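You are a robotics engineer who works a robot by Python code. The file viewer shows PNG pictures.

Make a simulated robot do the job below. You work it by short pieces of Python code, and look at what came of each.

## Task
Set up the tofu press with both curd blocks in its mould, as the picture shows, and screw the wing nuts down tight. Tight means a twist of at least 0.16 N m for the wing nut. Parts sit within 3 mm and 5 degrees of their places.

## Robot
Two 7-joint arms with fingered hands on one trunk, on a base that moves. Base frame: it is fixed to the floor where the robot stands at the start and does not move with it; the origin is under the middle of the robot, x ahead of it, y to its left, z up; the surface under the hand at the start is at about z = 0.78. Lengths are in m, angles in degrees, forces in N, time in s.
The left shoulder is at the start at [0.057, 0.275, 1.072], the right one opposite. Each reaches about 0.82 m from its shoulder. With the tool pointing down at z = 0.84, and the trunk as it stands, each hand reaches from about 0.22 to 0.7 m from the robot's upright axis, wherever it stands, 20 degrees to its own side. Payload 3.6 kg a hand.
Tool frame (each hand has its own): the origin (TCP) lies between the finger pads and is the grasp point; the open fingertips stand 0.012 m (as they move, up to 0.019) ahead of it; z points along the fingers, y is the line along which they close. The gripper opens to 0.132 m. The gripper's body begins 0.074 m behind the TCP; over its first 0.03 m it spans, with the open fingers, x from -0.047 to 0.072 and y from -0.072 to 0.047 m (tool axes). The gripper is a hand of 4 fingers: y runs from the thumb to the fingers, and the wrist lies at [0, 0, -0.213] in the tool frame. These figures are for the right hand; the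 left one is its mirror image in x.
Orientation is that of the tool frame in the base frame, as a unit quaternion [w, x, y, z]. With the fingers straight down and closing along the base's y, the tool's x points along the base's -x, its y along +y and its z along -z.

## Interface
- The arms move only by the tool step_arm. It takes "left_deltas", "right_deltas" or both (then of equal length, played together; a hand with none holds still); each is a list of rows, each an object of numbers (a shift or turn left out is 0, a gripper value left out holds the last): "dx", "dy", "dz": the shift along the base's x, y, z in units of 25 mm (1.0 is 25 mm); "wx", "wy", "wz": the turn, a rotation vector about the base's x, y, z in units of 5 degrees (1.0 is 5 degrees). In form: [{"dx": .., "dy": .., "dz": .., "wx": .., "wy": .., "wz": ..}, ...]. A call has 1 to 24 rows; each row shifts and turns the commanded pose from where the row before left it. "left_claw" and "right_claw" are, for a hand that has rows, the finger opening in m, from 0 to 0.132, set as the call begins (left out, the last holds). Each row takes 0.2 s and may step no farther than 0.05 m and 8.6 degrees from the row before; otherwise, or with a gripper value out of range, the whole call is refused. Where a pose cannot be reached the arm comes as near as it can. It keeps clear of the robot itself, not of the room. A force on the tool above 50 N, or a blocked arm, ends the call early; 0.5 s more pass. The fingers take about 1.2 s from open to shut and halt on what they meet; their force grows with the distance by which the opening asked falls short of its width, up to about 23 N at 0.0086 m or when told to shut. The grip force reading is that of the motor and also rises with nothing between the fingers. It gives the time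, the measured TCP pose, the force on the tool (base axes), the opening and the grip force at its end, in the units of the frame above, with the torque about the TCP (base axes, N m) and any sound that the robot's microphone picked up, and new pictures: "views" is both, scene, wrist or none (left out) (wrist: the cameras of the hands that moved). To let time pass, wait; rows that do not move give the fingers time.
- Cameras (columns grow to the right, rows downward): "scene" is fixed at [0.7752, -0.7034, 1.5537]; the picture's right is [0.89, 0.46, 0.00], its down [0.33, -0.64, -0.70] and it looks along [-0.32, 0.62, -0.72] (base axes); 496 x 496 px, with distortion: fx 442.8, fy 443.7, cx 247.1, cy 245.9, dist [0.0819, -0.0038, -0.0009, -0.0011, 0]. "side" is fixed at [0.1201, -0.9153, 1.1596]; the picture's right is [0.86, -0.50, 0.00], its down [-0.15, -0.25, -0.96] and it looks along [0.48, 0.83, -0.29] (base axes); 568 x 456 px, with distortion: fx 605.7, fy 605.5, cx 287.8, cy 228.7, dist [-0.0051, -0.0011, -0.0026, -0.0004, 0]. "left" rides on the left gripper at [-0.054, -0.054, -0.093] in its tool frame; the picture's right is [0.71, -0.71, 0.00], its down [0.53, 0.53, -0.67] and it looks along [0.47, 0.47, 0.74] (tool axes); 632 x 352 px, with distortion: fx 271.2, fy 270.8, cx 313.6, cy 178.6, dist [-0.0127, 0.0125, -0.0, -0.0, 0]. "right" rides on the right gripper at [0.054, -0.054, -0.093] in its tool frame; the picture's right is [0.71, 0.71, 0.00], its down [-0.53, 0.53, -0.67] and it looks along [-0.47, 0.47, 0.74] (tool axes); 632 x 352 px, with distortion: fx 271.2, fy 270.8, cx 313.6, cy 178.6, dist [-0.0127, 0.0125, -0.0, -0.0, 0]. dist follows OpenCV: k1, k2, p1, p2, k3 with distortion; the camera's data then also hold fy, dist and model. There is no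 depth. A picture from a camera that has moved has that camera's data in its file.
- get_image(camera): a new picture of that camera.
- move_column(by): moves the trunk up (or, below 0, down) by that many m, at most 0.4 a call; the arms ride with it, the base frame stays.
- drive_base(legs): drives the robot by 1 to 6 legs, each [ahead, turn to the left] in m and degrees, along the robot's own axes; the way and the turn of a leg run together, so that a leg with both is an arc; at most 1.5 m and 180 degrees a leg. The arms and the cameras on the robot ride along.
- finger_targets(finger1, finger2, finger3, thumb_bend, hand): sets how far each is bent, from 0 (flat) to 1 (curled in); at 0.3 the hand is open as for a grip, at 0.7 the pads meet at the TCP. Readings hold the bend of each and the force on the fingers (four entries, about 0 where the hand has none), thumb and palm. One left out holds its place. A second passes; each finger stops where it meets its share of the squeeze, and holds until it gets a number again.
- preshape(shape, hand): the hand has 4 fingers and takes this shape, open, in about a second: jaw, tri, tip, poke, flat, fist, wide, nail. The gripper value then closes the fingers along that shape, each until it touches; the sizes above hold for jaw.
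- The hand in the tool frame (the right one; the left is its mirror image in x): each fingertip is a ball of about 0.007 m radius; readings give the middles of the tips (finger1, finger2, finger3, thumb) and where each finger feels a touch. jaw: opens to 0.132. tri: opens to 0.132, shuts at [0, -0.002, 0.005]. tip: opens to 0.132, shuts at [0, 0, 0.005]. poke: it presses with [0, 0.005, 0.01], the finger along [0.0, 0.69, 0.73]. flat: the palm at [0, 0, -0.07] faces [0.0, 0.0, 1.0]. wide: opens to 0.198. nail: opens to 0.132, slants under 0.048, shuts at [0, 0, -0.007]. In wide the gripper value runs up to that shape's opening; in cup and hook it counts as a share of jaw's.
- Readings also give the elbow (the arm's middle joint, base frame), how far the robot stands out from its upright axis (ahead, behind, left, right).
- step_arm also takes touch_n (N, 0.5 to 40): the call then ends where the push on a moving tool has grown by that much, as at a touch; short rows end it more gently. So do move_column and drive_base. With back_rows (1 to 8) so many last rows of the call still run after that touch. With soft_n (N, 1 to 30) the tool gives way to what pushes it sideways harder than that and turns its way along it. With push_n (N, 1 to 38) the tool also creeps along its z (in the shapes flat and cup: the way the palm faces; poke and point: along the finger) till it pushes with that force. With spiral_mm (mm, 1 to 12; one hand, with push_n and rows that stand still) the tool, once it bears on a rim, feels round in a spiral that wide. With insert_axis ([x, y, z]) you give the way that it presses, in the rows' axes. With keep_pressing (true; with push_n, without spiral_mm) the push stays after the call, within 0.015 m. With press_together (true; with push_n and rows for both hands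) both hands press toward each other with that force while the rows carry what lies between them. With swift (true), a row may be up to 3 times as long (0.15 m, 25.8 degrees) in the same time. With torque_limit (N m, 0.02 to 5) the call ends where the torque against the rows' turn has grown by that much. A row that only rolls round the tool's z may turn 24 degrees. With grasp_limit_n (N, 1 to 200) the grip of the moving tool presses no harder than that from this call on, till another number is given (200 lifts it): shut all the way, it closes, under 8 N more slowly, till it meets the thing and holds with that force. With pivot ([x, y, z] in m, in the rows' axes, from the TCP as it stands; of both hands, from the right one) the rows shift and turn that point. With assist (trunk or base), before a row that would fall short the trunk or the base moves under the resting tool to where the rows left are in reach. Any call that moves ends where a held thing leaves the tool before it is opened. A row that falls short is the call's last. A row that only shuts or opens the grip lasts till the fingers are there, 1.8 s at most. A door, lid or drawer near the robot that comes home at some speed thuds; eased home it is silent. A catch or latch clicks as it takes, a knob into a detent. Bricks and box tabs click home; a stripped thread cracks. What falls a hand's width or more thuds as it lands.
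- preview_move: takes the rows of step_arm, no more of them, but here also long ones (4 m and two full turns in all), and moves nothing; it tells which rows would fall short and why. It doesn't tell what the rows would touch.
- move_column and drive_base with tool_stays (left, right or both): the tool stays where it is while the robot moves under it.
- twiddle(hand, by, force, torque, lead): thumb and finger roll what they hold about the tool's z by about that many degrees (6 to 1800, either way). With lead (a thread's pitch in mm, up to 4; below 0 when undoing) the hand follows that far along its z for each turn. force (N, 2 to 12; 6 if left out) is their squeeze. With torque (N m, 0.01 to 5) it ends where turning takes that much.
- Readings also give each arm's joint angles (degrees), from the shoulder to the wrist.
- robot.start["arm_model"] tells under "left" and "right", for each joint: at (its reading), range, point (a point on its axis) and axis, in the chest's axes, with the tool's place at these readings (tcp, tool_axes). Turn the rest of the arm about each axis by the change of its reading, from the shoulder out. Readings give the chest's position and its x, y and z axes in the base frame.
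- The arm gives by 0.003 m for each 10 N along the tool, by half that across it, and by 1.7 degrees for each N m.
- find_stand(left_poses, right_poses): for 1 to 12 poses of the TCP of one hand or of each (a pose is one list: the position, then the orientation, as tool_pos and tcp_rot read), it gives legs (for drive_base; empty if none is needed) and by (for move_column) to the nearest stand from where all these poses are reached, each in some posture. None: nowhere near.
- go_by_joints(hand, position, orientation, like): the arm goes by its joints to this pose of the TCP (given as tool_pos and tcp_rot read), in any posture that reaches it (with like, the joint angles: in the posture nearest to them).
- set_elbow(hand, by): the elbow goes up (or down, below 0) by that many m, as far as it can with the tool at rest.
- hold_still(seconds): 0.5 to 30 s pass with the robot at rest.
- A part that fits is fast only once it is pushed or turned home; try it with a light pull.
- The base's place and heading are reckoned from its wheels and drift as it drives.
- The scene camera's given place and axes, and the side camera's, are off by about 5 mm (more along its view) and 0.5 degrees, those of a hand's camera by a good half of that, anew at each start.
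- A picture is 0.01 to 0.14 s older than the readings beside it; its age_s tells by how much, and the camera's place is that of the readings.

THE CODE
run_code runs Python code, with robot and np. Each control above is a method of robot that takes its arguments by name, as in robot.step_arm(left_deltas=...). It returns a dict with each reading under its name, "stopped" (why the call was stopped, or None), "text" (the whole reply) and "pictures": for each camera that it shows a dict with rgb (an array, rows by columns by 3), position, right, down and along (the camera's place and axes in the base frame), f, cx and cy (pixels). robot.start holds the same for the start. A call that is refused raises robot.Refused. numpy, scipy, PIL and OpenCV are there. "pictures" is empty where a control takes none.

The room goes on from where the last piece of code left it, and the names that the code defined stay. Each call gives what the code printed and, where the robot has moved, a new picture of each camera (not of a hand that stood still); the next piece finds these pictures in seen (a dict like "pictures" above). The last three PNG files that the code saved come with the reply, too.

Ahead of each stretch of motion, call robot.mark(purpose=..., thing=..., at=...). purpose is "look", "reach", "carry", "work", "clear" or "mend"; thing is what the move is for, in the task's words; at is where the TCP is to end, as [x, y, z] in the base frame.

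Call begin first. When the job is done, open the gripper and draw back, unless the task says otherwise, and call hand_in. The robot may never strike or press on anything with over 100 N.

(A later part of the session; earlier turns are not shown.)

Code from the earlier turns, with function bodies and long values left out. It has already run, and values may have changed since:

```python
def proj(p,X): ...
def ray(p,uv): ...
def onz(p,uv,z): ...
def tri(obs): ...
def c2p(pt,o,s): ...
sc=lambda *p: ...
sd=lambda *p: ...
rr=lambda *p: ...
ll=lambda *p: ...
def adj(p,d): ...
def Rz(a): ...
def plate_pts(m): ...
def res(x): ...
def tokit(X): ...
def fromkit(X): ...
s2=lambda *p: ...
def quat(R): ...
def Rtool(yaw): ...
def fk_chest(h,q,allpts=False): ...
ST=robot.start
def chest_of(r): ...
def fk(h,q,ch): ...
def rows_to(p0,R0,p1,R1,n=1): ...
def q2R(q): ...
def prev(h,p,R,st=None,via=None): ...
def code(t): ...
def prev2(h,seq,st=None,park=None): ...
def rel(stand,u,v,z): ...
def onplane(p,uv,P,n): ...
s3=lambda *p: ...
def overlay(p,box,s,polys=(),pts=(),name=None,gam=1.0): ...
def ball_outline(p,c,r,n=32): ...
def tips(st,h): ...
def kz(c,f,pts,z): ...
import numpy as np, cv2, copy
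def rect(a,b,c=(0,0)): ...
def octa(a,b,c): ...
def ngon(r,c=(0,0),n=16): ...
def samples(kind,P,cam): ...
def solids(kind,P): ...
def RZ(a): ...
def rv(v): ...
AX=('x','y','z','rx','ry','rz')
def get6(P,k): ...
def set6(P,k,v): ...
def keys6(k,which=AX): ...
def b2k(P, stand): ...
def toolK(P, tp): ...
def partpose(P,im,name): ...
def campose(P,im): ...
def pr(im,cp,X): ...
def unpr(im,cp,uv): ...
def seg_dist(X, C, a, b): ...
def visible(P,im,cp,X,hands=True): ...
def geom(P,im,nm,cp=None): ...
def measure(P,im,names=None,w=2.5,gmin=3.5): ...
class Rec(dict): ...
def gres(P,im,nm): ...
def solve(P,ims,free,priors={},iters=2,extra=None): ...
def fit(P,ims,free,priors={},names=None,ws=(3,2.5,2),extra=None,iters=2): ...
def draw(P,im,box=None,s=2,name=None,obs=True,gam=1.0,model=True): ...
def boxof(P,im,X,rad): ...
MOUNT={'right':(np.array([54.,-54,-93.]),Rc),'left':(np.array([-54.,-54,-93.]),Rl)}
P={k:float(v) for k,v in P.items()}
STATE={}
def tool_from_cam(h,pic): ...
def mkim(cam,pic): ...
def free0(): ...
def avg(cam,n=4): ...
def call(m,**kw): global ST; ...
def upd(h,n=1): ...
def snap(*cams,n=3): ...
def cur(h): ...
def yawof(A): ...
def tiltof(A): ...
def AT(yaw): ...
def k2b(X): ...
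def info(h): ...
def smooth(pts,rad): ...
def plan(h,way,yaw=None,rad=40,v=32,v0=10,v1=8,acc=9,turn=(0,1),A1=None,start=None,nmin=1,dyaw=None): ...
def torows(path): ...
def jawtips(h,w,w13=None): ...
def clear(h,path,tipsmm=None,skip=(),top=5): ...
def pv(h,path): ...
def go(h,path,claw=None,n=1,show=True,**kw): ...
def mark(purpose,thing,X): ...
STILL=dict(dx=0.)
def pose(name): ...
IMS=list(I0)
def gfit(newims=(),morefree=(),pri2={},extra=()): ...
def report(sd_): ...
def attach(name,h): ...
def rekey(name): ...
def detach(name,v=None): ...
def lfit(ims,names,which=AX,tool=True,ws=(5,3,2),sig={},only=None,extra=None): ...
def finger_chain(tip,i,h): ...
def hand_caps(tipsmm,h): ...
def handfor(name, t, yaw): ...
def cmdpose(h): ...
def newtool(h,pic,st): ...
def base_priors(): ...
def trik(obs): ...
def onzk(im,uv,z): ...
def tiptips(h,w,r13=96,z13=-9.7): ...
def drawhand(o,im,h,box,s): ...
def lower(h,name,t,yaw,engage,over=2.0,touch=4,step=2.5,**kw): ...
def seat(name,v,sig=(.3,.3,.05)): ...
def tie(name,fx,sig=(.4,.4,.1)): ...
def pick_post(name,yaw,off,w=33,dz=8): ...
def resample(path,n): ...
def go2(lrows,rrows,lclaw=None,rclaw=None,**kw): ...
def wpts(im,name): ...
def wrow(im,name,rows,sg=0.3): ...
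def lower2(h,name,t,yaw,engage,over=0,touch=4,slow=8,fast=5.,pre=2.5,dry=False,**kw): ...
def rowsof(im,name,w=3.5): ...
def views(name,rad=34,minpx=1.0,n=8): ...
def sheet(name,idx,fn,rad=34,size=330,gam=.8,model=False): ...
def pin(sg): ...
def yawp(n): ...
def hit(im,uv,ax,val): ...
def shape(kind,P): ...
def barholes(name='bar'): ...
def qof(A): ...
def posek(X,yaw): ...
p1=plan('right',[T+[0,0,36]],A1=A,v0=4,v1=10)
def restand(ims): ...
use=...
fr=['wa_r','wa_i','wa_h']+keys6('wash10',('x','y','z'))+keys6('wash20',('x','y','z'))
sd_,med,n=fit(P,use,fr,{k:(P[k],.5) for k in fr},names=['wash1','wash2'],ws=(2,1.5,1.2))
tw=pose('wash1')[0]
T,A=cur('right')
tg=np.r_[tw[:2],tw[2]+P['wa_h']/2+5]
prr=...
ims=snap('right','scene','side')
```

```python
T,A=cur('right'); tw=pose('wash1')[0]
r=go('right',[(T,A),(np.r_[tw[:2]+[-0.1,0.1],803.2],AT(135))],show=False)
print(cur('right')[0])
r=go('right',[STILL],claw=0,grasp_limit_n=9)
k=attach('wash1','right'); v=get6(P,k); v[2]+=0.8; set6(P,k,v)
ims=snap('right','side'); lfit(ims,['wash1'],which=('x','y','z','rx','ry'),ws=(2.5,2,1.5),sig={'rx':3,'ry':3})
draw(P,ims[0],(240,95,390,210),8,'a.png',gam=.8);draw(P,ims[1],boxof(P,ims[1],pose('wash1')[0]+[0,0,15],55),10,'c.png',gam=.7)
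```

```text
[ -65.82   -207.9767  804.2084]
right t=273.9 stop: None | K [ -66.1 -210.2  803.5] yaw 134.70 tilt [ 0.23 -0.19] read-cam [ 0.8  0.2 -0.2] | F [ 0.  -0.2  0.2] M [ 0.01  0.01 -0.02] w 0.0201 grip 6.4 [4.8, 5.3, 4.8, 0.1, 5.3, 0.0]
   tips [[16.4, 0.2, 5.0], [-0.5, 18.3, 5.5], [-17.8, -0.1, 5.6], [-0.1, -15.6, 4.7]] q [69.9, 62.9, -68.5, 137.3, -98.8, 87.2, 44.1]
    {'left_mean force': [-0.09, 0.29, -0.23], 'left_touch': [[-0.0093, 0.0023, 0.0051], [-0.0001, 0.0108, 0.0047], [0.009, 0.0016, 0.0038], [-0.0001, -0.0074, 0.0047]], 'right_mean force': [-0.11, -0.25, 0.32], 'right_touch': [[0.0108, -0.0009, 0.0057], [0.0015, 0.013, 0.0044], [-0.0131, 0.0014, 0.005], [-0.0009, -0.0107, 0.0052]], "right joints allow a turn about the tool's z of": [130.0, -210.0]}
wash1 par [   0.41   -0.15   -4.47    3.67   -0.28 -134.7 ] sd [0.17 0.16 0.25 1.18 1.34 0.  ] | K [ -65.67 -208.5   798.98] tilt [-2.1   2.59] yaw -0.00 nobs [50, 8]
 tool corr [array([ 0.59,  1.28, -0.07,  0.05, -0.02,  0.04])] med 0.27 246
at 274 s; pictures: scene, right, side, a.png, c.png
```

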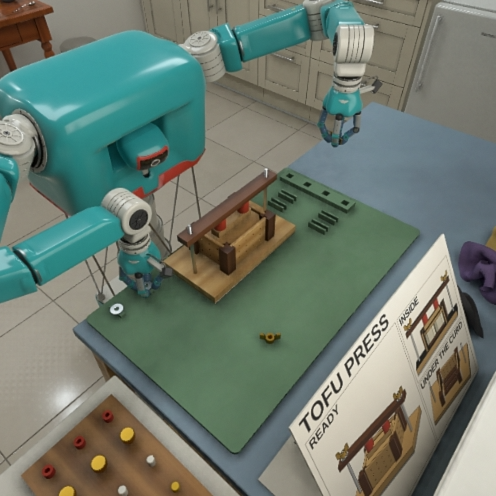

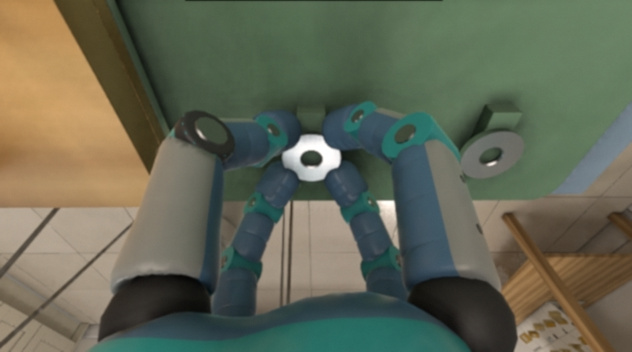

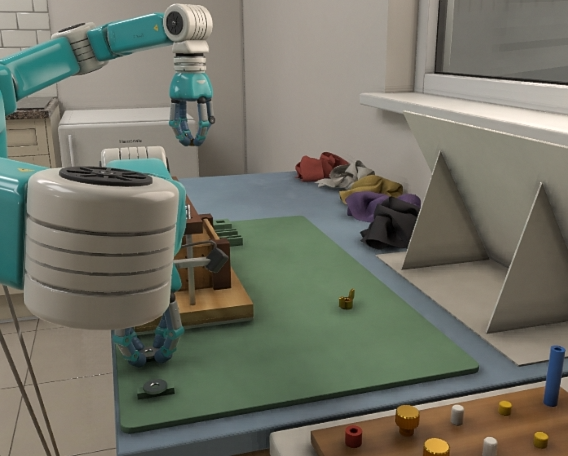

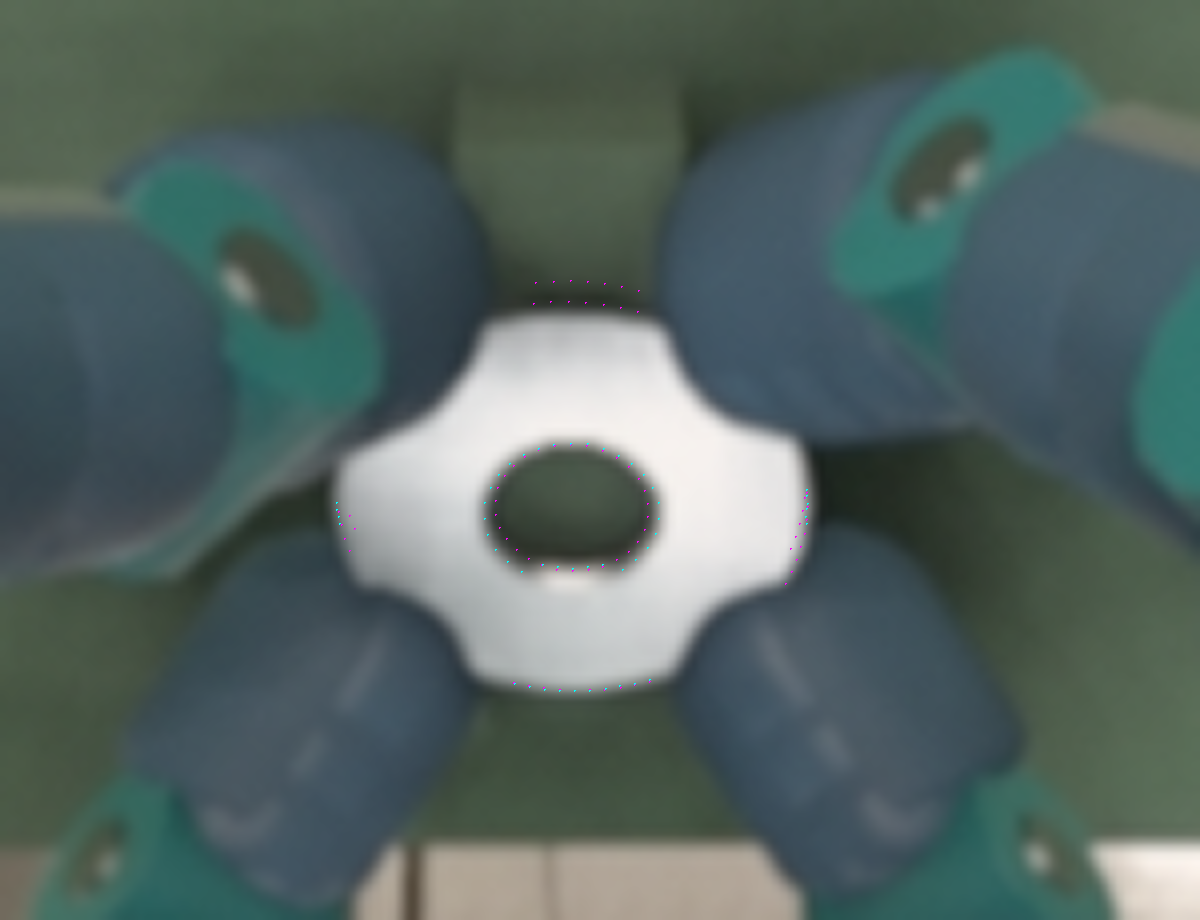

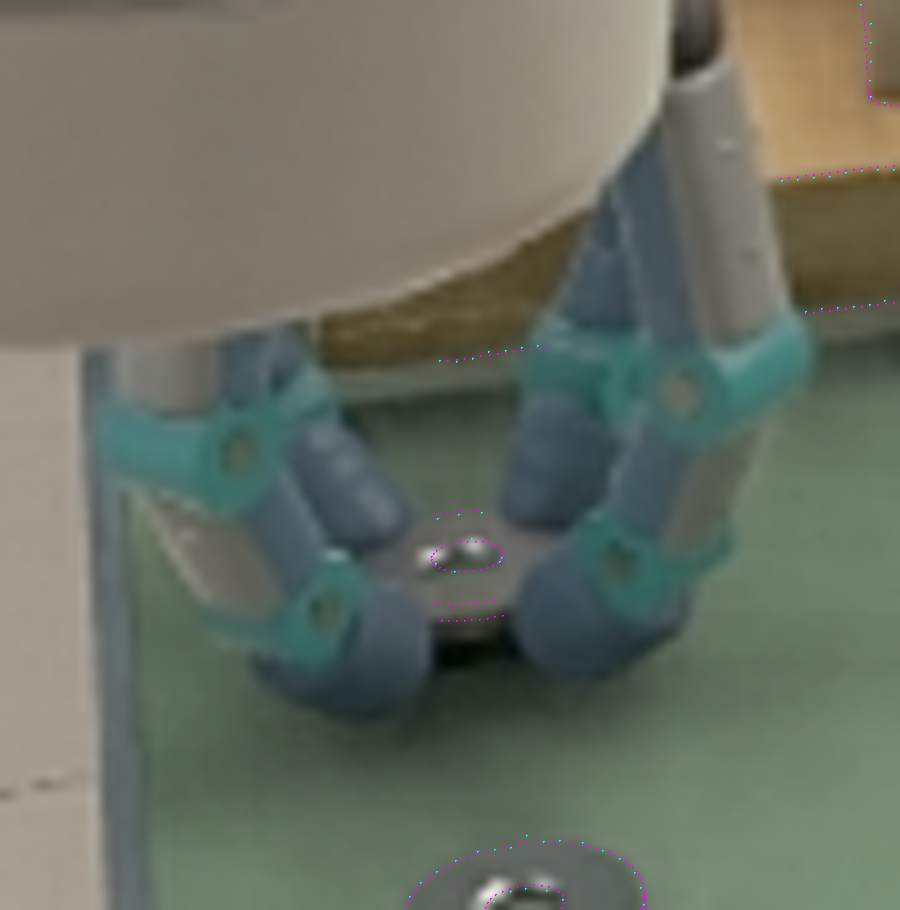

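```python
k=STATE['wash1'][0]; v=get6(P,k); v[:5]=[1.0,0.7,-5.6,0,0]; set6(P,k,v); P['wa_i']=4.6
T,A=cur('right'); Th,Ah=handfor('wash1',np.array([0,122,968.]),yawp('wash1')); print(Th)
prr=plan('right',[T+[0,0,110],np.array([-66,-120,982]),np.array([-15,95,990]),Th],A1=AT(135),rad=[50,60,30],v=34,v0=4,v1=5)
c=clear('right',prr,top=5,skip=('racks',)); pv('right',prr)
mark('carry','washer',np.array([0,122,953]))
r=go('right',prr)
rekey('wash1'); ims=snap('right','left','scene','side')
lfit(ims,['wash1'],which=('x','y','z','rx','ry'),ws=(2.5,2,1.5),sig={'rx':1.5,'ry':1.5,'z':.6})
draw(P,ims[0],(200,30,430,230),5,'a.png',gam=.8);draw(P,ims[1],(270,255,370,335),10,'b.png',gam=.8);draw(P,ims[3],boxof(P,ims[3],np.array([0,122,965.]),50),14,'c.png',gam=.7)
```

```text
[  1.2011 121.7824 973.6   ]
  rows 17 clearance: [(3.1, 'mat'), (9.5, 'plate10', 'f4', 'row 16.2'), (13.8, 'bar', 'f4', 'row 4.8'), (41.1, 'wash2', 'f2', 'row 0.0'), (53.0, 'red1', 'f4', 'row 12.2')]
  preview: every row is in reach
right t=277.8 stop: None | K [  1.  122.2 973.6] yaw 134.73 tilt [-0.03  0.01] read-cam [ 0.1 -0.7 -0.3] | F [ 0.8 -1.3 -0.6] M [0.02 0.   0.01] w 0.0195 grip 6.1 [4.5, 3.8, 3.9, 0.0, 3.9, 0.1]
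   tips [[12.3, 0.1, 3.7], [-0.1, 14.2, 4.0], [-15.5, 0.0, 4.1], [0.1, -12.5, 4.3]] q [111.8, 6.7, -66.8, 68.4, -78.9, 97.2, 41.7]
    {'left_touch': [[-0.0096, 0.0013, 0.0051], [-0.0004, 0.0105, 0.0038], [0.0083, 0.0014, 0.0042], [0.0004, -0.0068, 0.0062]], 'right_touch': [[0.0112, 0.0003, 0.004], [0.0006, 0.0135, 0.0037], [-0.0125, -0.0003, 0.0051], [-0.0002, -0.0106, 0.004]], "right joints allow a turn about the tool's z of": [100.0, -210.0]}
wash1 par [   1.54    0.55   -5.15    1.21   -1.38 -134.7 ] sd [0.36 0.36 0.57 1.26 1.22 0.  ] | K [  0.43 123.1  968.62] tilt [0.15 1.82] yaw 0.04 nobs [23, 0, 1, 0]
 tool corr [array([ 0.86,  0.15,  0.21,  0.06, -0.02,  0.01]), array([ 0.2 , -0.33,  0.  , -0.02,  0.02,  0.02])] med 0.24 1049
at 278 s; pictures: scene, right, side, a.png, b.png, c.png
```

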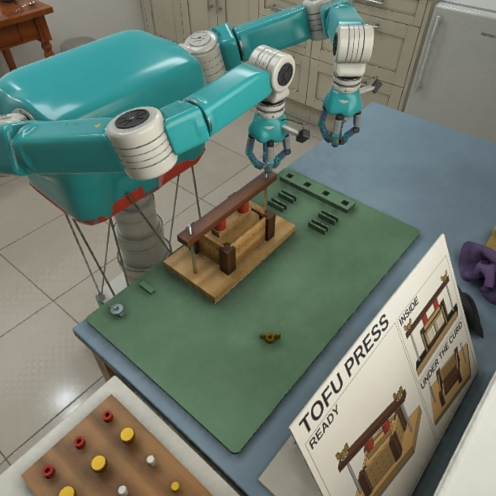

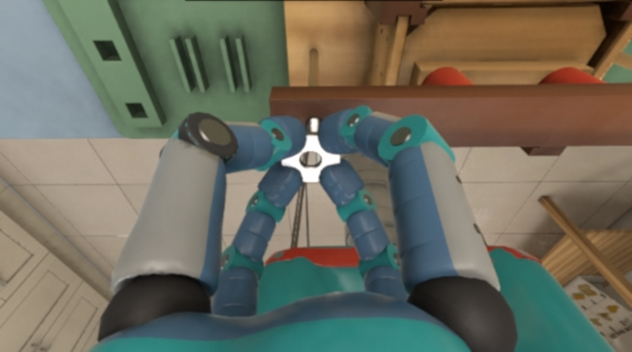

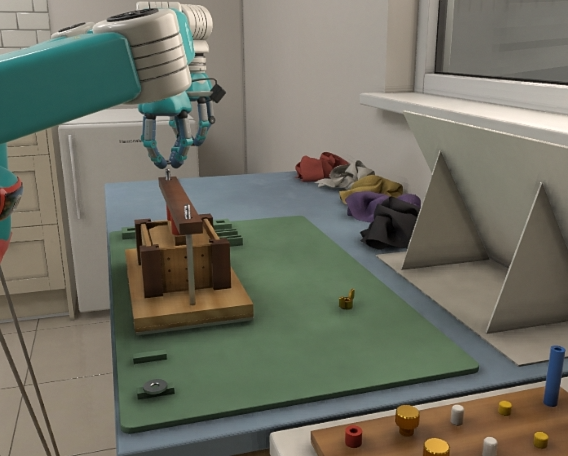

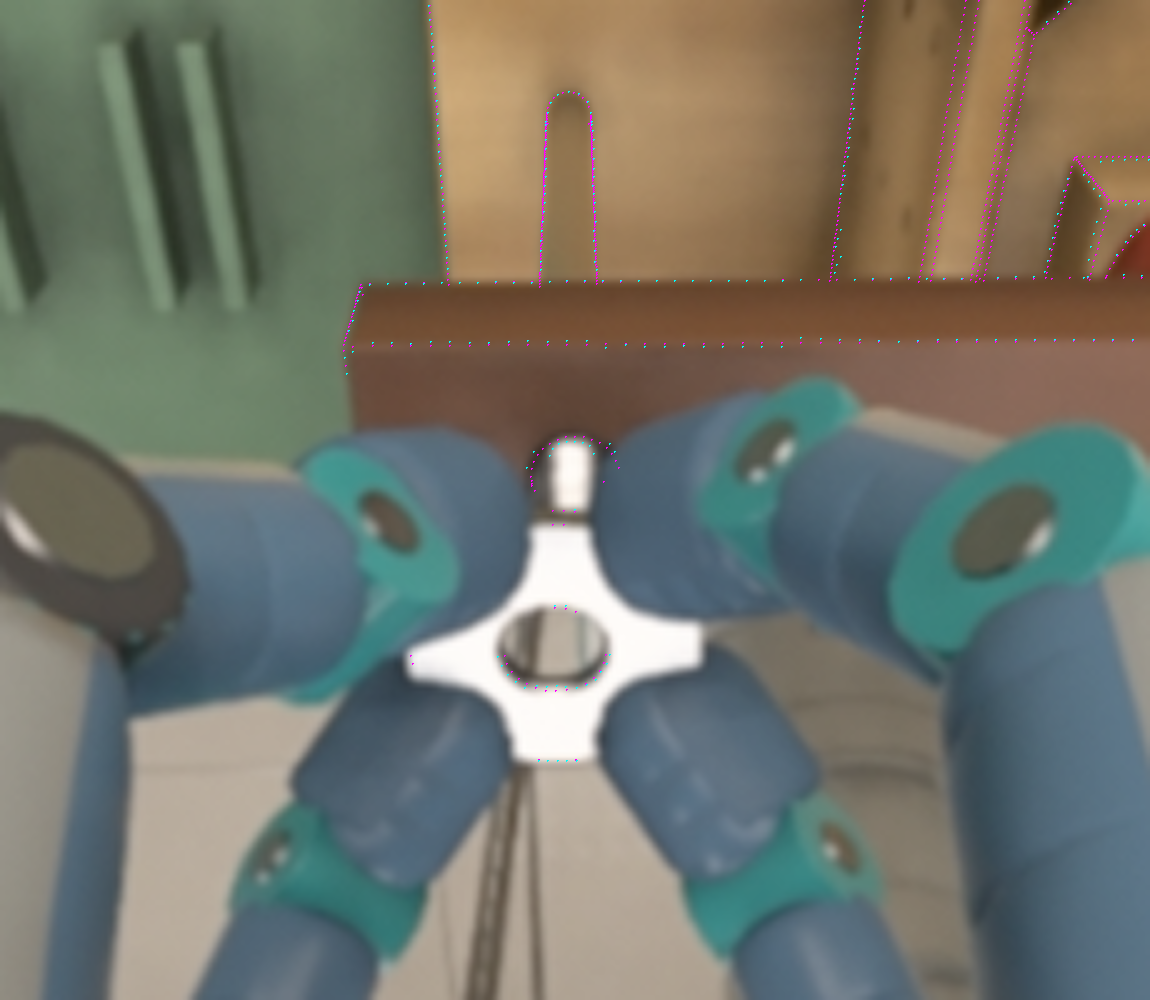

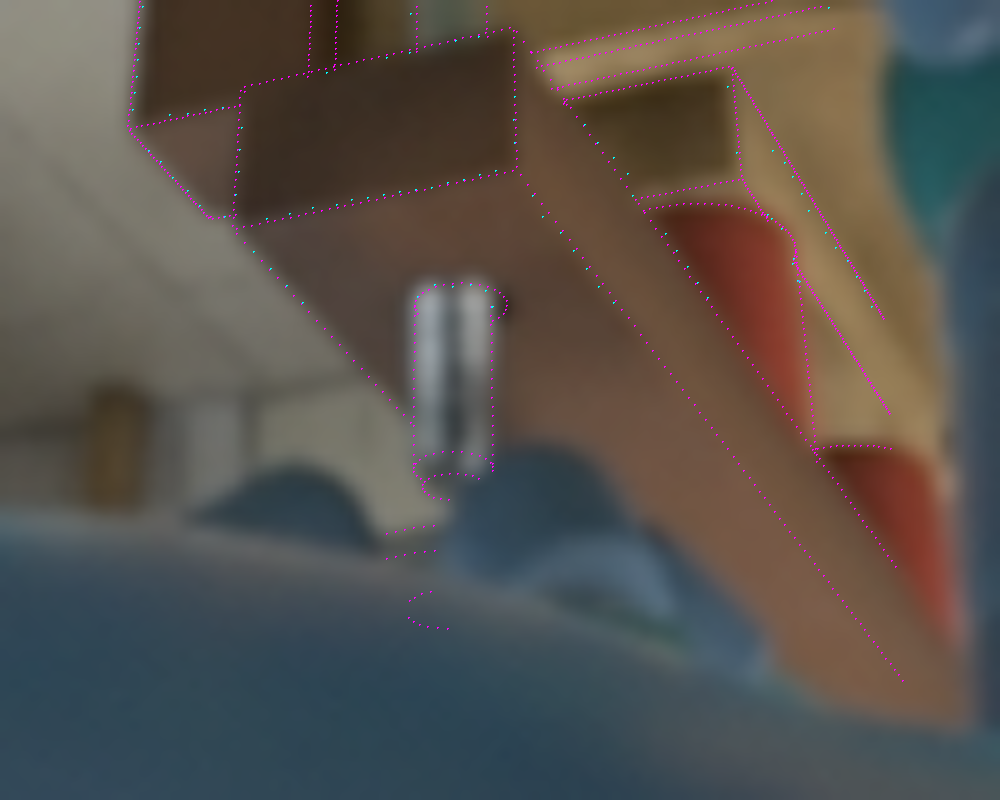

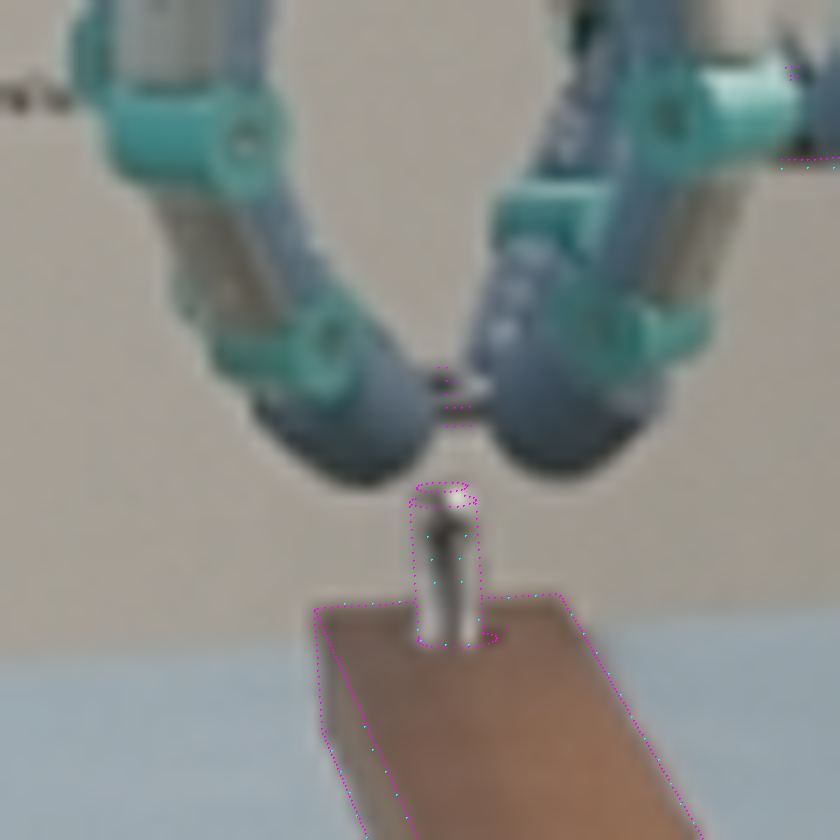

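```python
k=STATE['wash1'][0]; v=get6(P,k); v[3:5]=0; set6(P,k,v)
print(cmdpose('right')-cur('right')[0])
r=lower2('right','wash1',[0,122,948.2],yawp('wash1'),10.9,over=0,slow=30,touch=2.5,pre=3)
rekey('wash1'); ims=snap('right','left','scene','side')
lfit(ims,['wash1'],which=('x','y','z'),ws=(2.5,2,1.5),sig={'rx':1.5,'ry':1.5,'z':.6})
draw(P,ims[0],(200,30,430,230),5,'a.png',gam=.8);draw(P,ims[1],(270,255,370,335),10,'b.png',gam=.8)
```

```text
[-0.1175 -0.6409 -0.7441]
right t=279.9 stop: None | K [ -0.6 120.9 953.5] yaw 134.72 tilt [0.02 0.04] read-cam [ 0.2 -0.4 -0.6] | F [ 0.   0.4 -0.1] M [-0.04 -0.01  0.01] w 0.0195 grip 5.9 [4.1, 4.6, 3.4, 0.0, 4.2, 0.1]
   tips [[12.3, 0.1, 3.7], [-0.1, 14.2, 4.0], [-15.5, 0.0, 4.1], [0.1, -12.5, 4.3]] q [109.8, 6.8, -68.1, 70.6, -80.1, 95.4, 42.7]
    {'left_touch': [[-0.0095, 0.0018, 0.0051], [-0.0003, 0.0113, 0.0035], [0.0086, 0.001, 0.0035], [0.0, -0.0069, 0.0048]], 'right_touch': [[0.011, -0.0004, 0.0039], [-0.0006, 0.0132, 0.0047], [-0.0129, 0.0001, 0.0037], [-0.0004, -0.0118, 0.0038]], "right joints allow a turn about the tool's z of": [130.0, -210.0]}
wash1 par [   1.45    0.48   -5.27    0.      0.   -134.7 ] sd [0.32 0.36 0.53 0.   0.   0.  ] | K [ -0.47 121.76 948.49] tilt [0.05 0.02] yaw 0.04 nobs [12, 0, 1, 0]
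 tool corr [array([ 1.51,  0.16,  0.22,  0.02, -0.02,  0.02]), array([ 0.05, -0.31, -0.33, -0.04,  0.01,  0.02])] med 0.29 895
at 280 s; pictures: scene, right, side, a.png, b.png
```

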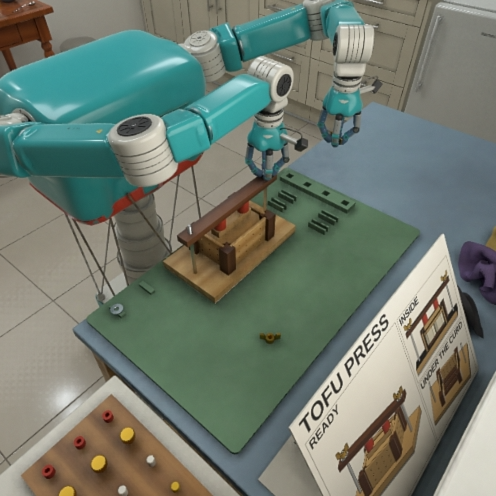

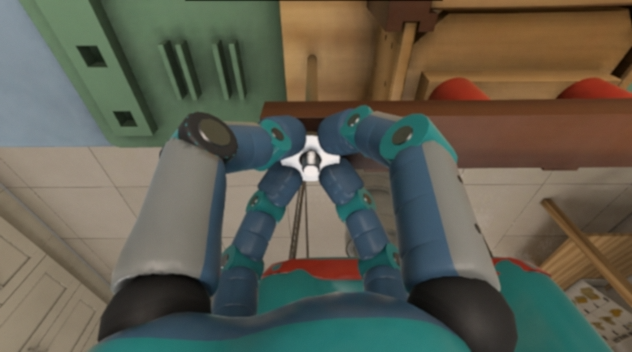

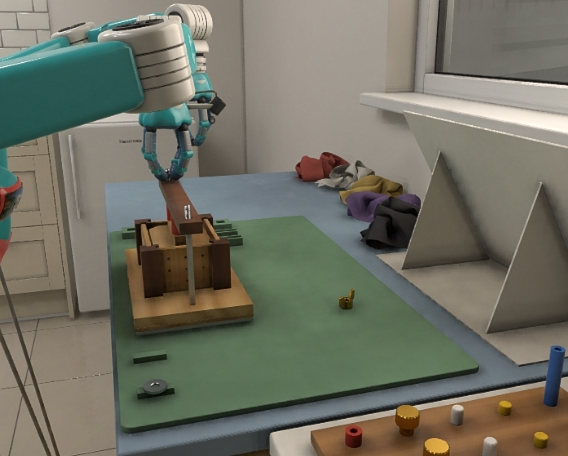

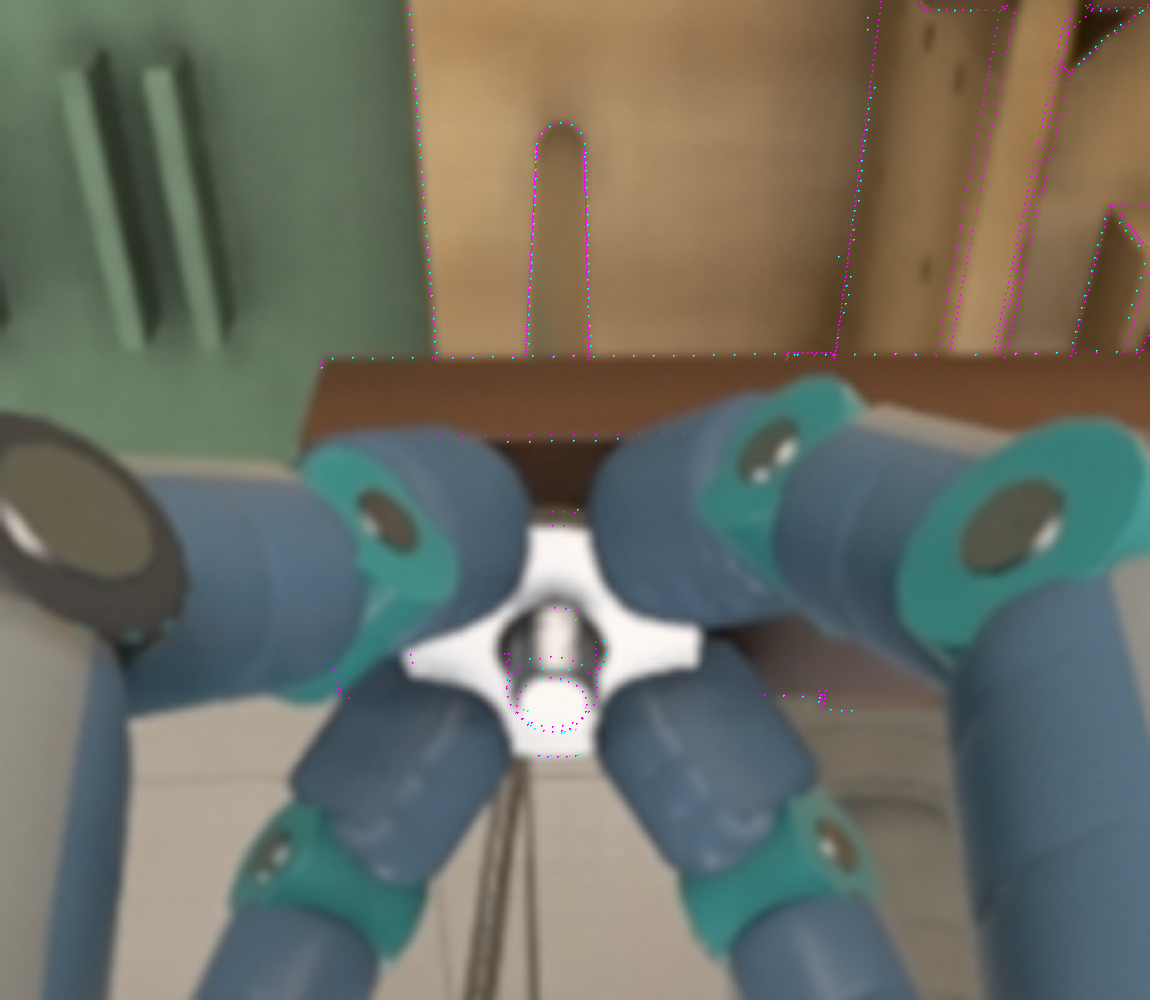

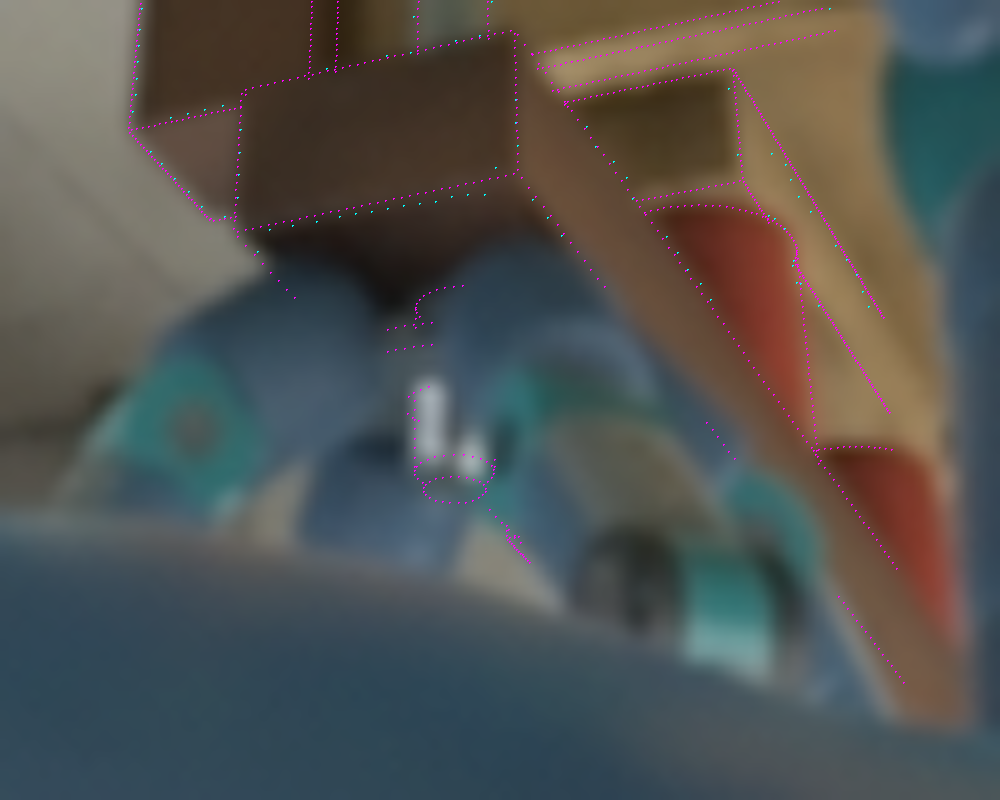

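```python
T,A=cur('right'); seat('wash1',[0,122,940.6,0,0,0])
p1=plan('right',[T+[0,0,24]],A1=A,v0=4,v1=14)
mark('clear','washer',p1[-1][0])
r=go('right',[STILL]*3+torows(p1),claw=40)
ims=snap('right','left','scene','side'); lfit(ims,['wash1'],which=('x','y','z'),ws=(2.5,2,1.5))
draw(P,ims[0],(200,30,430,230),5,'a.png',gam=.8);draw(P,ims[1],(270,255,370,335),10,'b.png',gam=.8)
rekey('nut1'); gl=snap('left'); lfit(gl,['nut1'],ws=(1.5,1.2,1.0),sig={'rx':2,'ry':2,'rz':2,'z':.6}); draw(P,gl[0],(250,115,380,200),9,'c.png',gam=.7)
```

```text
right t=282.4 stop: None | K [  1.2 120.8 977.4] yaw 134.65 tilt [0.01 0.08] read-cam [-0.4 -0.2  0. ] | F [0.5 0.  0.3] M [ 0.03  0.04 -0.03] w 0.0394 grip 0.0 [0.0, 0.0, 0.1, 0.0, 0.0, 0.0]
   tips [[26.4, -0.6, 5.0], [-0.1, 26.3, 5.0], [-27.4, -0.1, 5.4], [-0.1, -25.5, 5.3]] q [112.1, 7.0, -66.6, 68.4, -78.5, 97.4, 41.6]
    {'left_touch': [[-0.0097, 0.0021, 0.0045], [0.0002, 0.0107, 0.0038], [0.0091, 0.0007, 0.0036], [-0.0006, -0.0069, 0.0052]], "right joints allow a turn about the tool's z of": [110.0, -210.0]}
wash1 par [  1.03 121.99 943.3    0.     0.     0.  ] sd [0.27 0.11 0.45 0.   0.   0.  ] | K [  1.03 121.99 943.3 ] tilt [-0.  0.] yaw 0.00 nobs [54, 1, 7, 0]
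 tool corr [array([ 0.99,  0.45, -0.22,  0.06, -0.02,  0.04]), array([ 0.18, -0.24,  0.18, -0.01,  0.01,  0.03])] med 0.27 1060
nut1 par [ -0.08   0.44 -10.72  -1.62   2.01  47.47] sd [0.26 0.3  0.34 0.82 0.84 0.97] | K [ 69.22 298.7  969.42] tilt [-0.95 -2.06] yaw 160.69 nobs [68]
 tool corr [array([ 0.17, -0.17,  0.26, -0.01,  0.  ,  0.03])] med 0.30 259
at 282 s; pictures: scene, right, side, a.png, b.png, c.png
```

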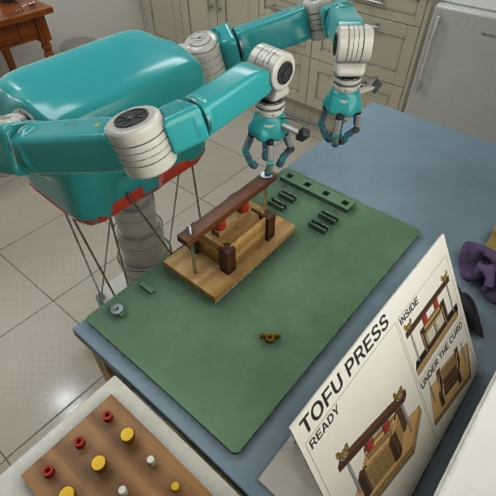

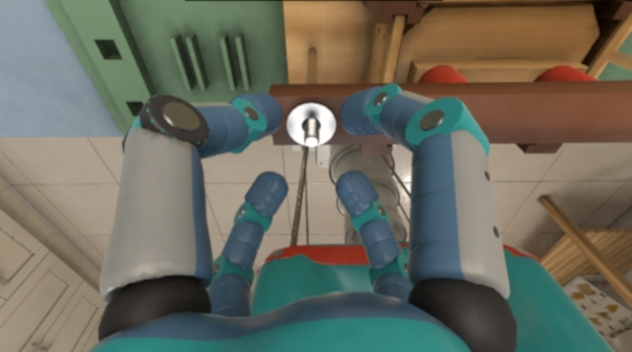

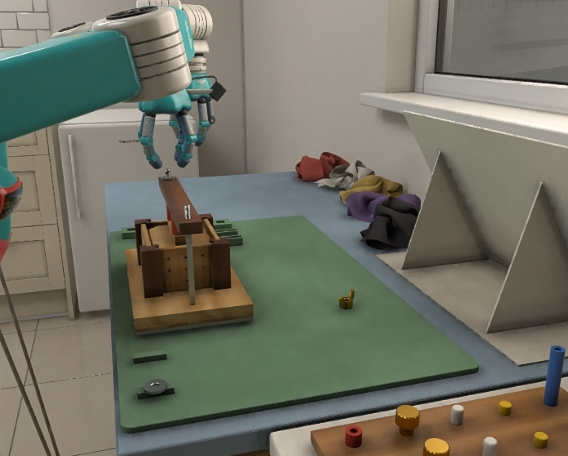

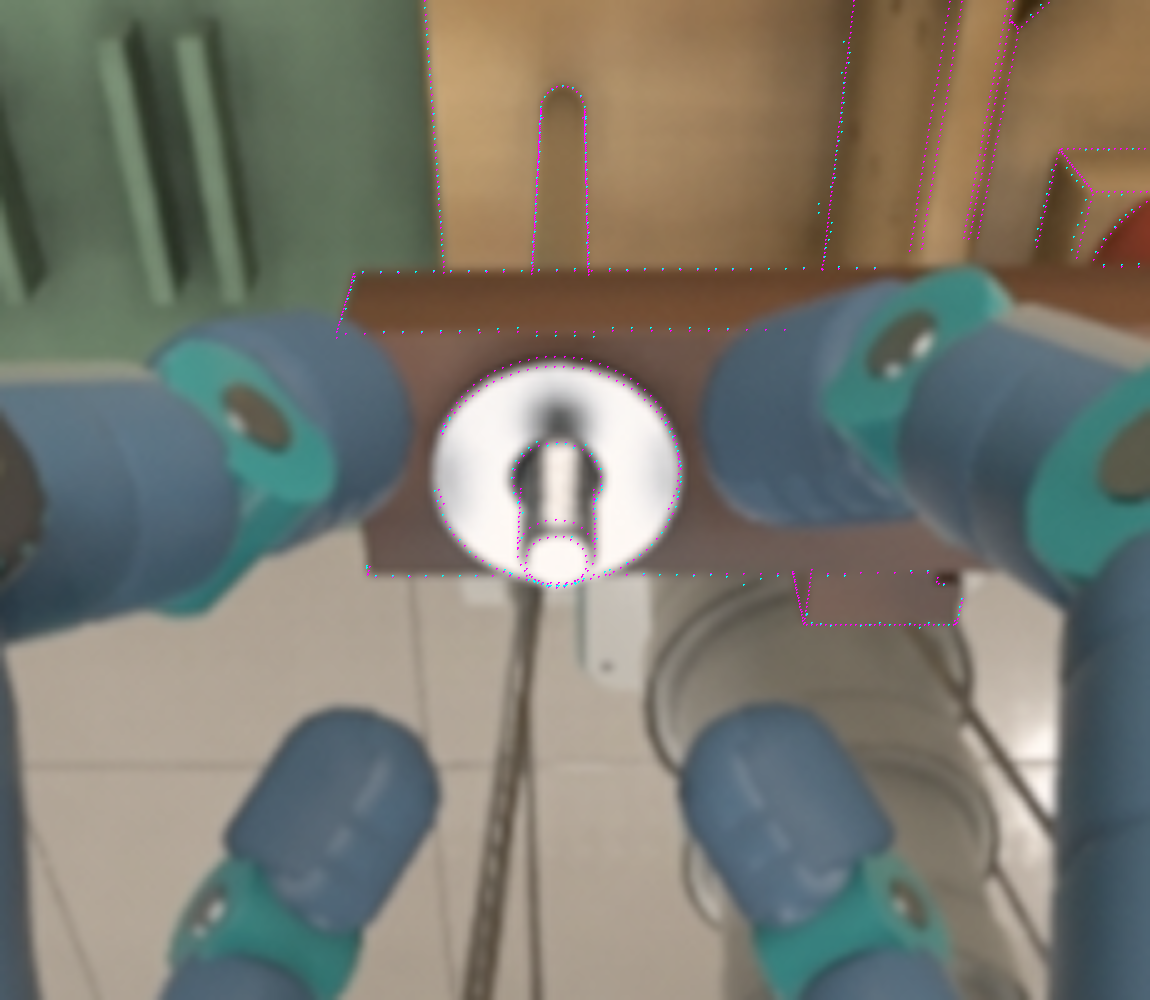

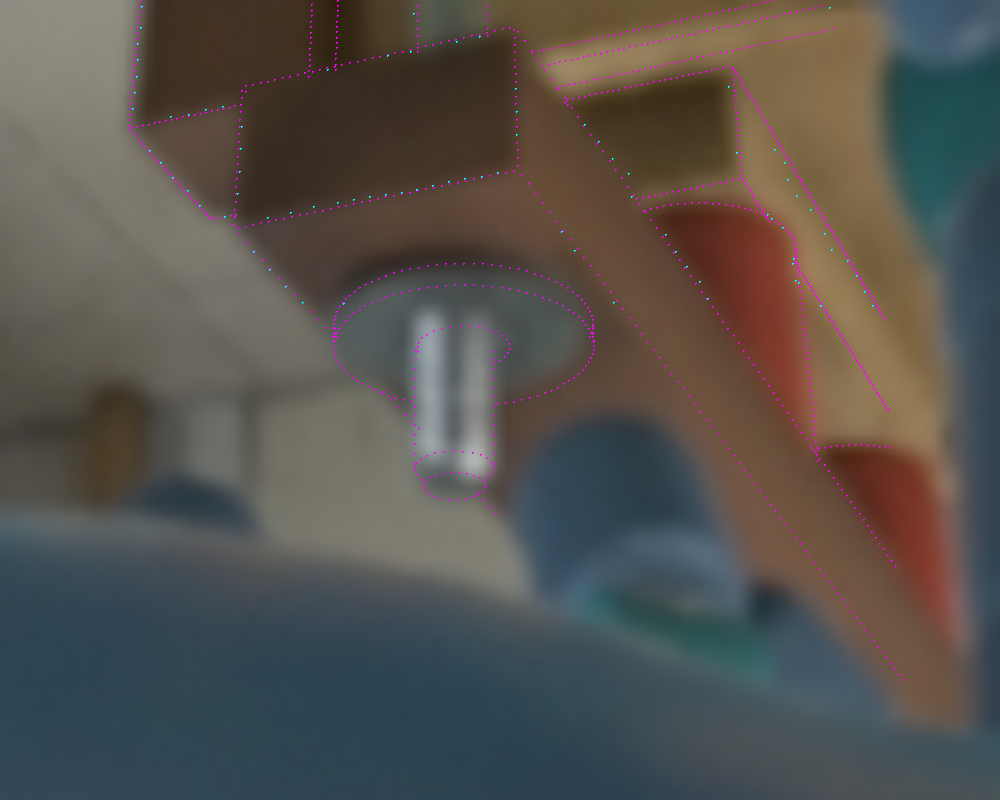

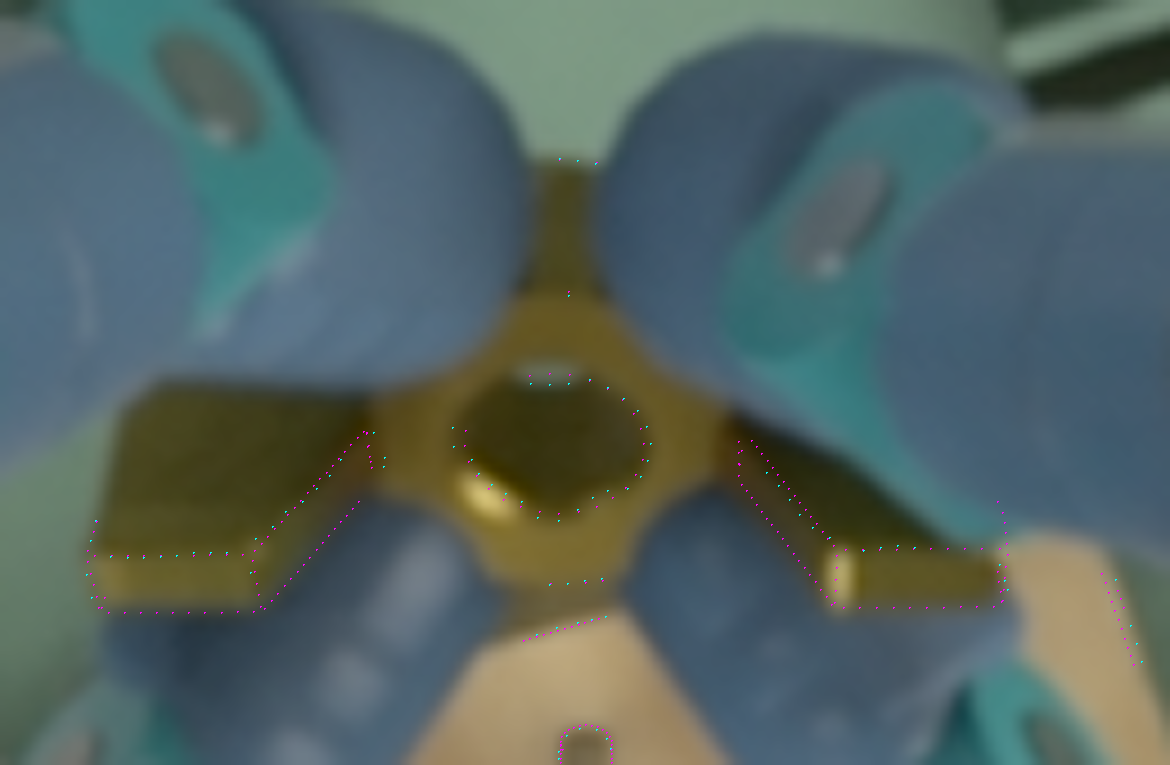

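```python
set6(P,STATE['wash1'][0],[-0.3,122,940.6,0,0,0]); draw(P,ims[1],(270,255,370,335),10,'b.png',gam=.8,obs=False)
k=STATE['nut1'][0]; v=get6(P,k); v[3:6]=[0,0,45]; set6(P,k,v)
lfit(gl,['nut1'],which=('x','y','z','rz'),ws=(1.5,1.2,1.0),sig={'rz':2,'z':.6})
tw=pose('wash2')[0]; tg=np.r_[tw[:2],803.3]
prr=plan('right',[np.array([-8,112,992]),np.array([-72,-170,978]),np.array([tw[0],tw[1],905]),tg+[0,0,3]],A1=AT(135),rad=[12,70,45],v=36,v0=12,v1=3)
c=clear('right',prr,jawtips('right',40),top=5); pv('right',prr)
Th,Ah=handfor('nut1',np.array([0,122,959.1+7]),165+get6(P,k)[5]); print(Th,yawof(Ah))
pl=plan('left',[np.array([15,160,988]),Th],A1=Ah,rad=25,v=26,v0=6,v1=5); clear('left',pl,top=4)
print(robot.preview_move(left_deltas=torows(pl))['text'][:300])
print(robot.preview_move(left_deltas=torows(pl)+[dict(wz=1.0)]*6)['text'][:300])
print(robot.preview_move(left_deltas=torows(pl)+[dict(wz=-60.0)]+[dict(wz=-1.0)]*9)['text'][:300]); print(len(pl),len(prr))
```

```text
nut1 par [  0.4    0.75 -10.69   0.     0.    45.25] sd [0.2  0.21 0.33 0.   0.   0.35] | K [ 68.73 299.   969.4 ] tilt [0.25 0.22] yaw 158.47 nobs [71]
 tool corr [array([ 0.15, -0.19,  0.21, -0.01,  0.  ,  0.03])] med 0.34 263
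  rows 18 clearance: [(6.5, 'mat'), (6.7, 'wash2', 'f2', 'row 18.0'), (8.3, 'racks6', 'f3', 'row 18.0'), (19.1, 'plate10', 'f3', 'row 0.0'), (26.1, 'wash1', 'f3', 'row 0.0')]
  preview: every row is in reach
[  0.5771 122.6232 976.7888] 165.0
  rows 10 clearance: [(8.4, 'plate10', 'nut1', 'row 9.5'), (23.3, 'wash1', 'nut1', 'row 10.0'), (25.4, 'bar', 'nut1', 'row 10.0'), (65.6, 'red1', 'f2', 'row 10.0')]
left hand would fall short: row 6, 7, 8, 9, 10 (row 6: the arm would meet the other arm; short by 0.009 m and 2.0 degrees; the last pose is in reach with the trunk moved by -0.2 m; with assist the robot looks for a place from which the rows are in reach)
left fingertips at the last pose, as now bent
left hand would fall short: row 6, 7, 8, 9, 10 (row 6: the arm would meet the other arm; short by 0.009 m and 2.0 degrees; the last pose is in reach with the trunk moved by -0.2 m; with assist the robot looks for a place from which the rows are in reach)
left fingertips at the last pose, as now bent
left hand would fall short: row 6, 7, 8, 9, 10, 11, 12, 13, 14, 15, 16, 17, 18, 19, 20 (row 6: the arm would meet the other arm; short by 0.009 m and 2.0 degrees; the last pose is in reach with the trunk moved by -0.2 m; with assist the robot looks for a place from which the rows are in reach)
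left 
11 19
at 282 s; pictures: scene, side, b.png
```

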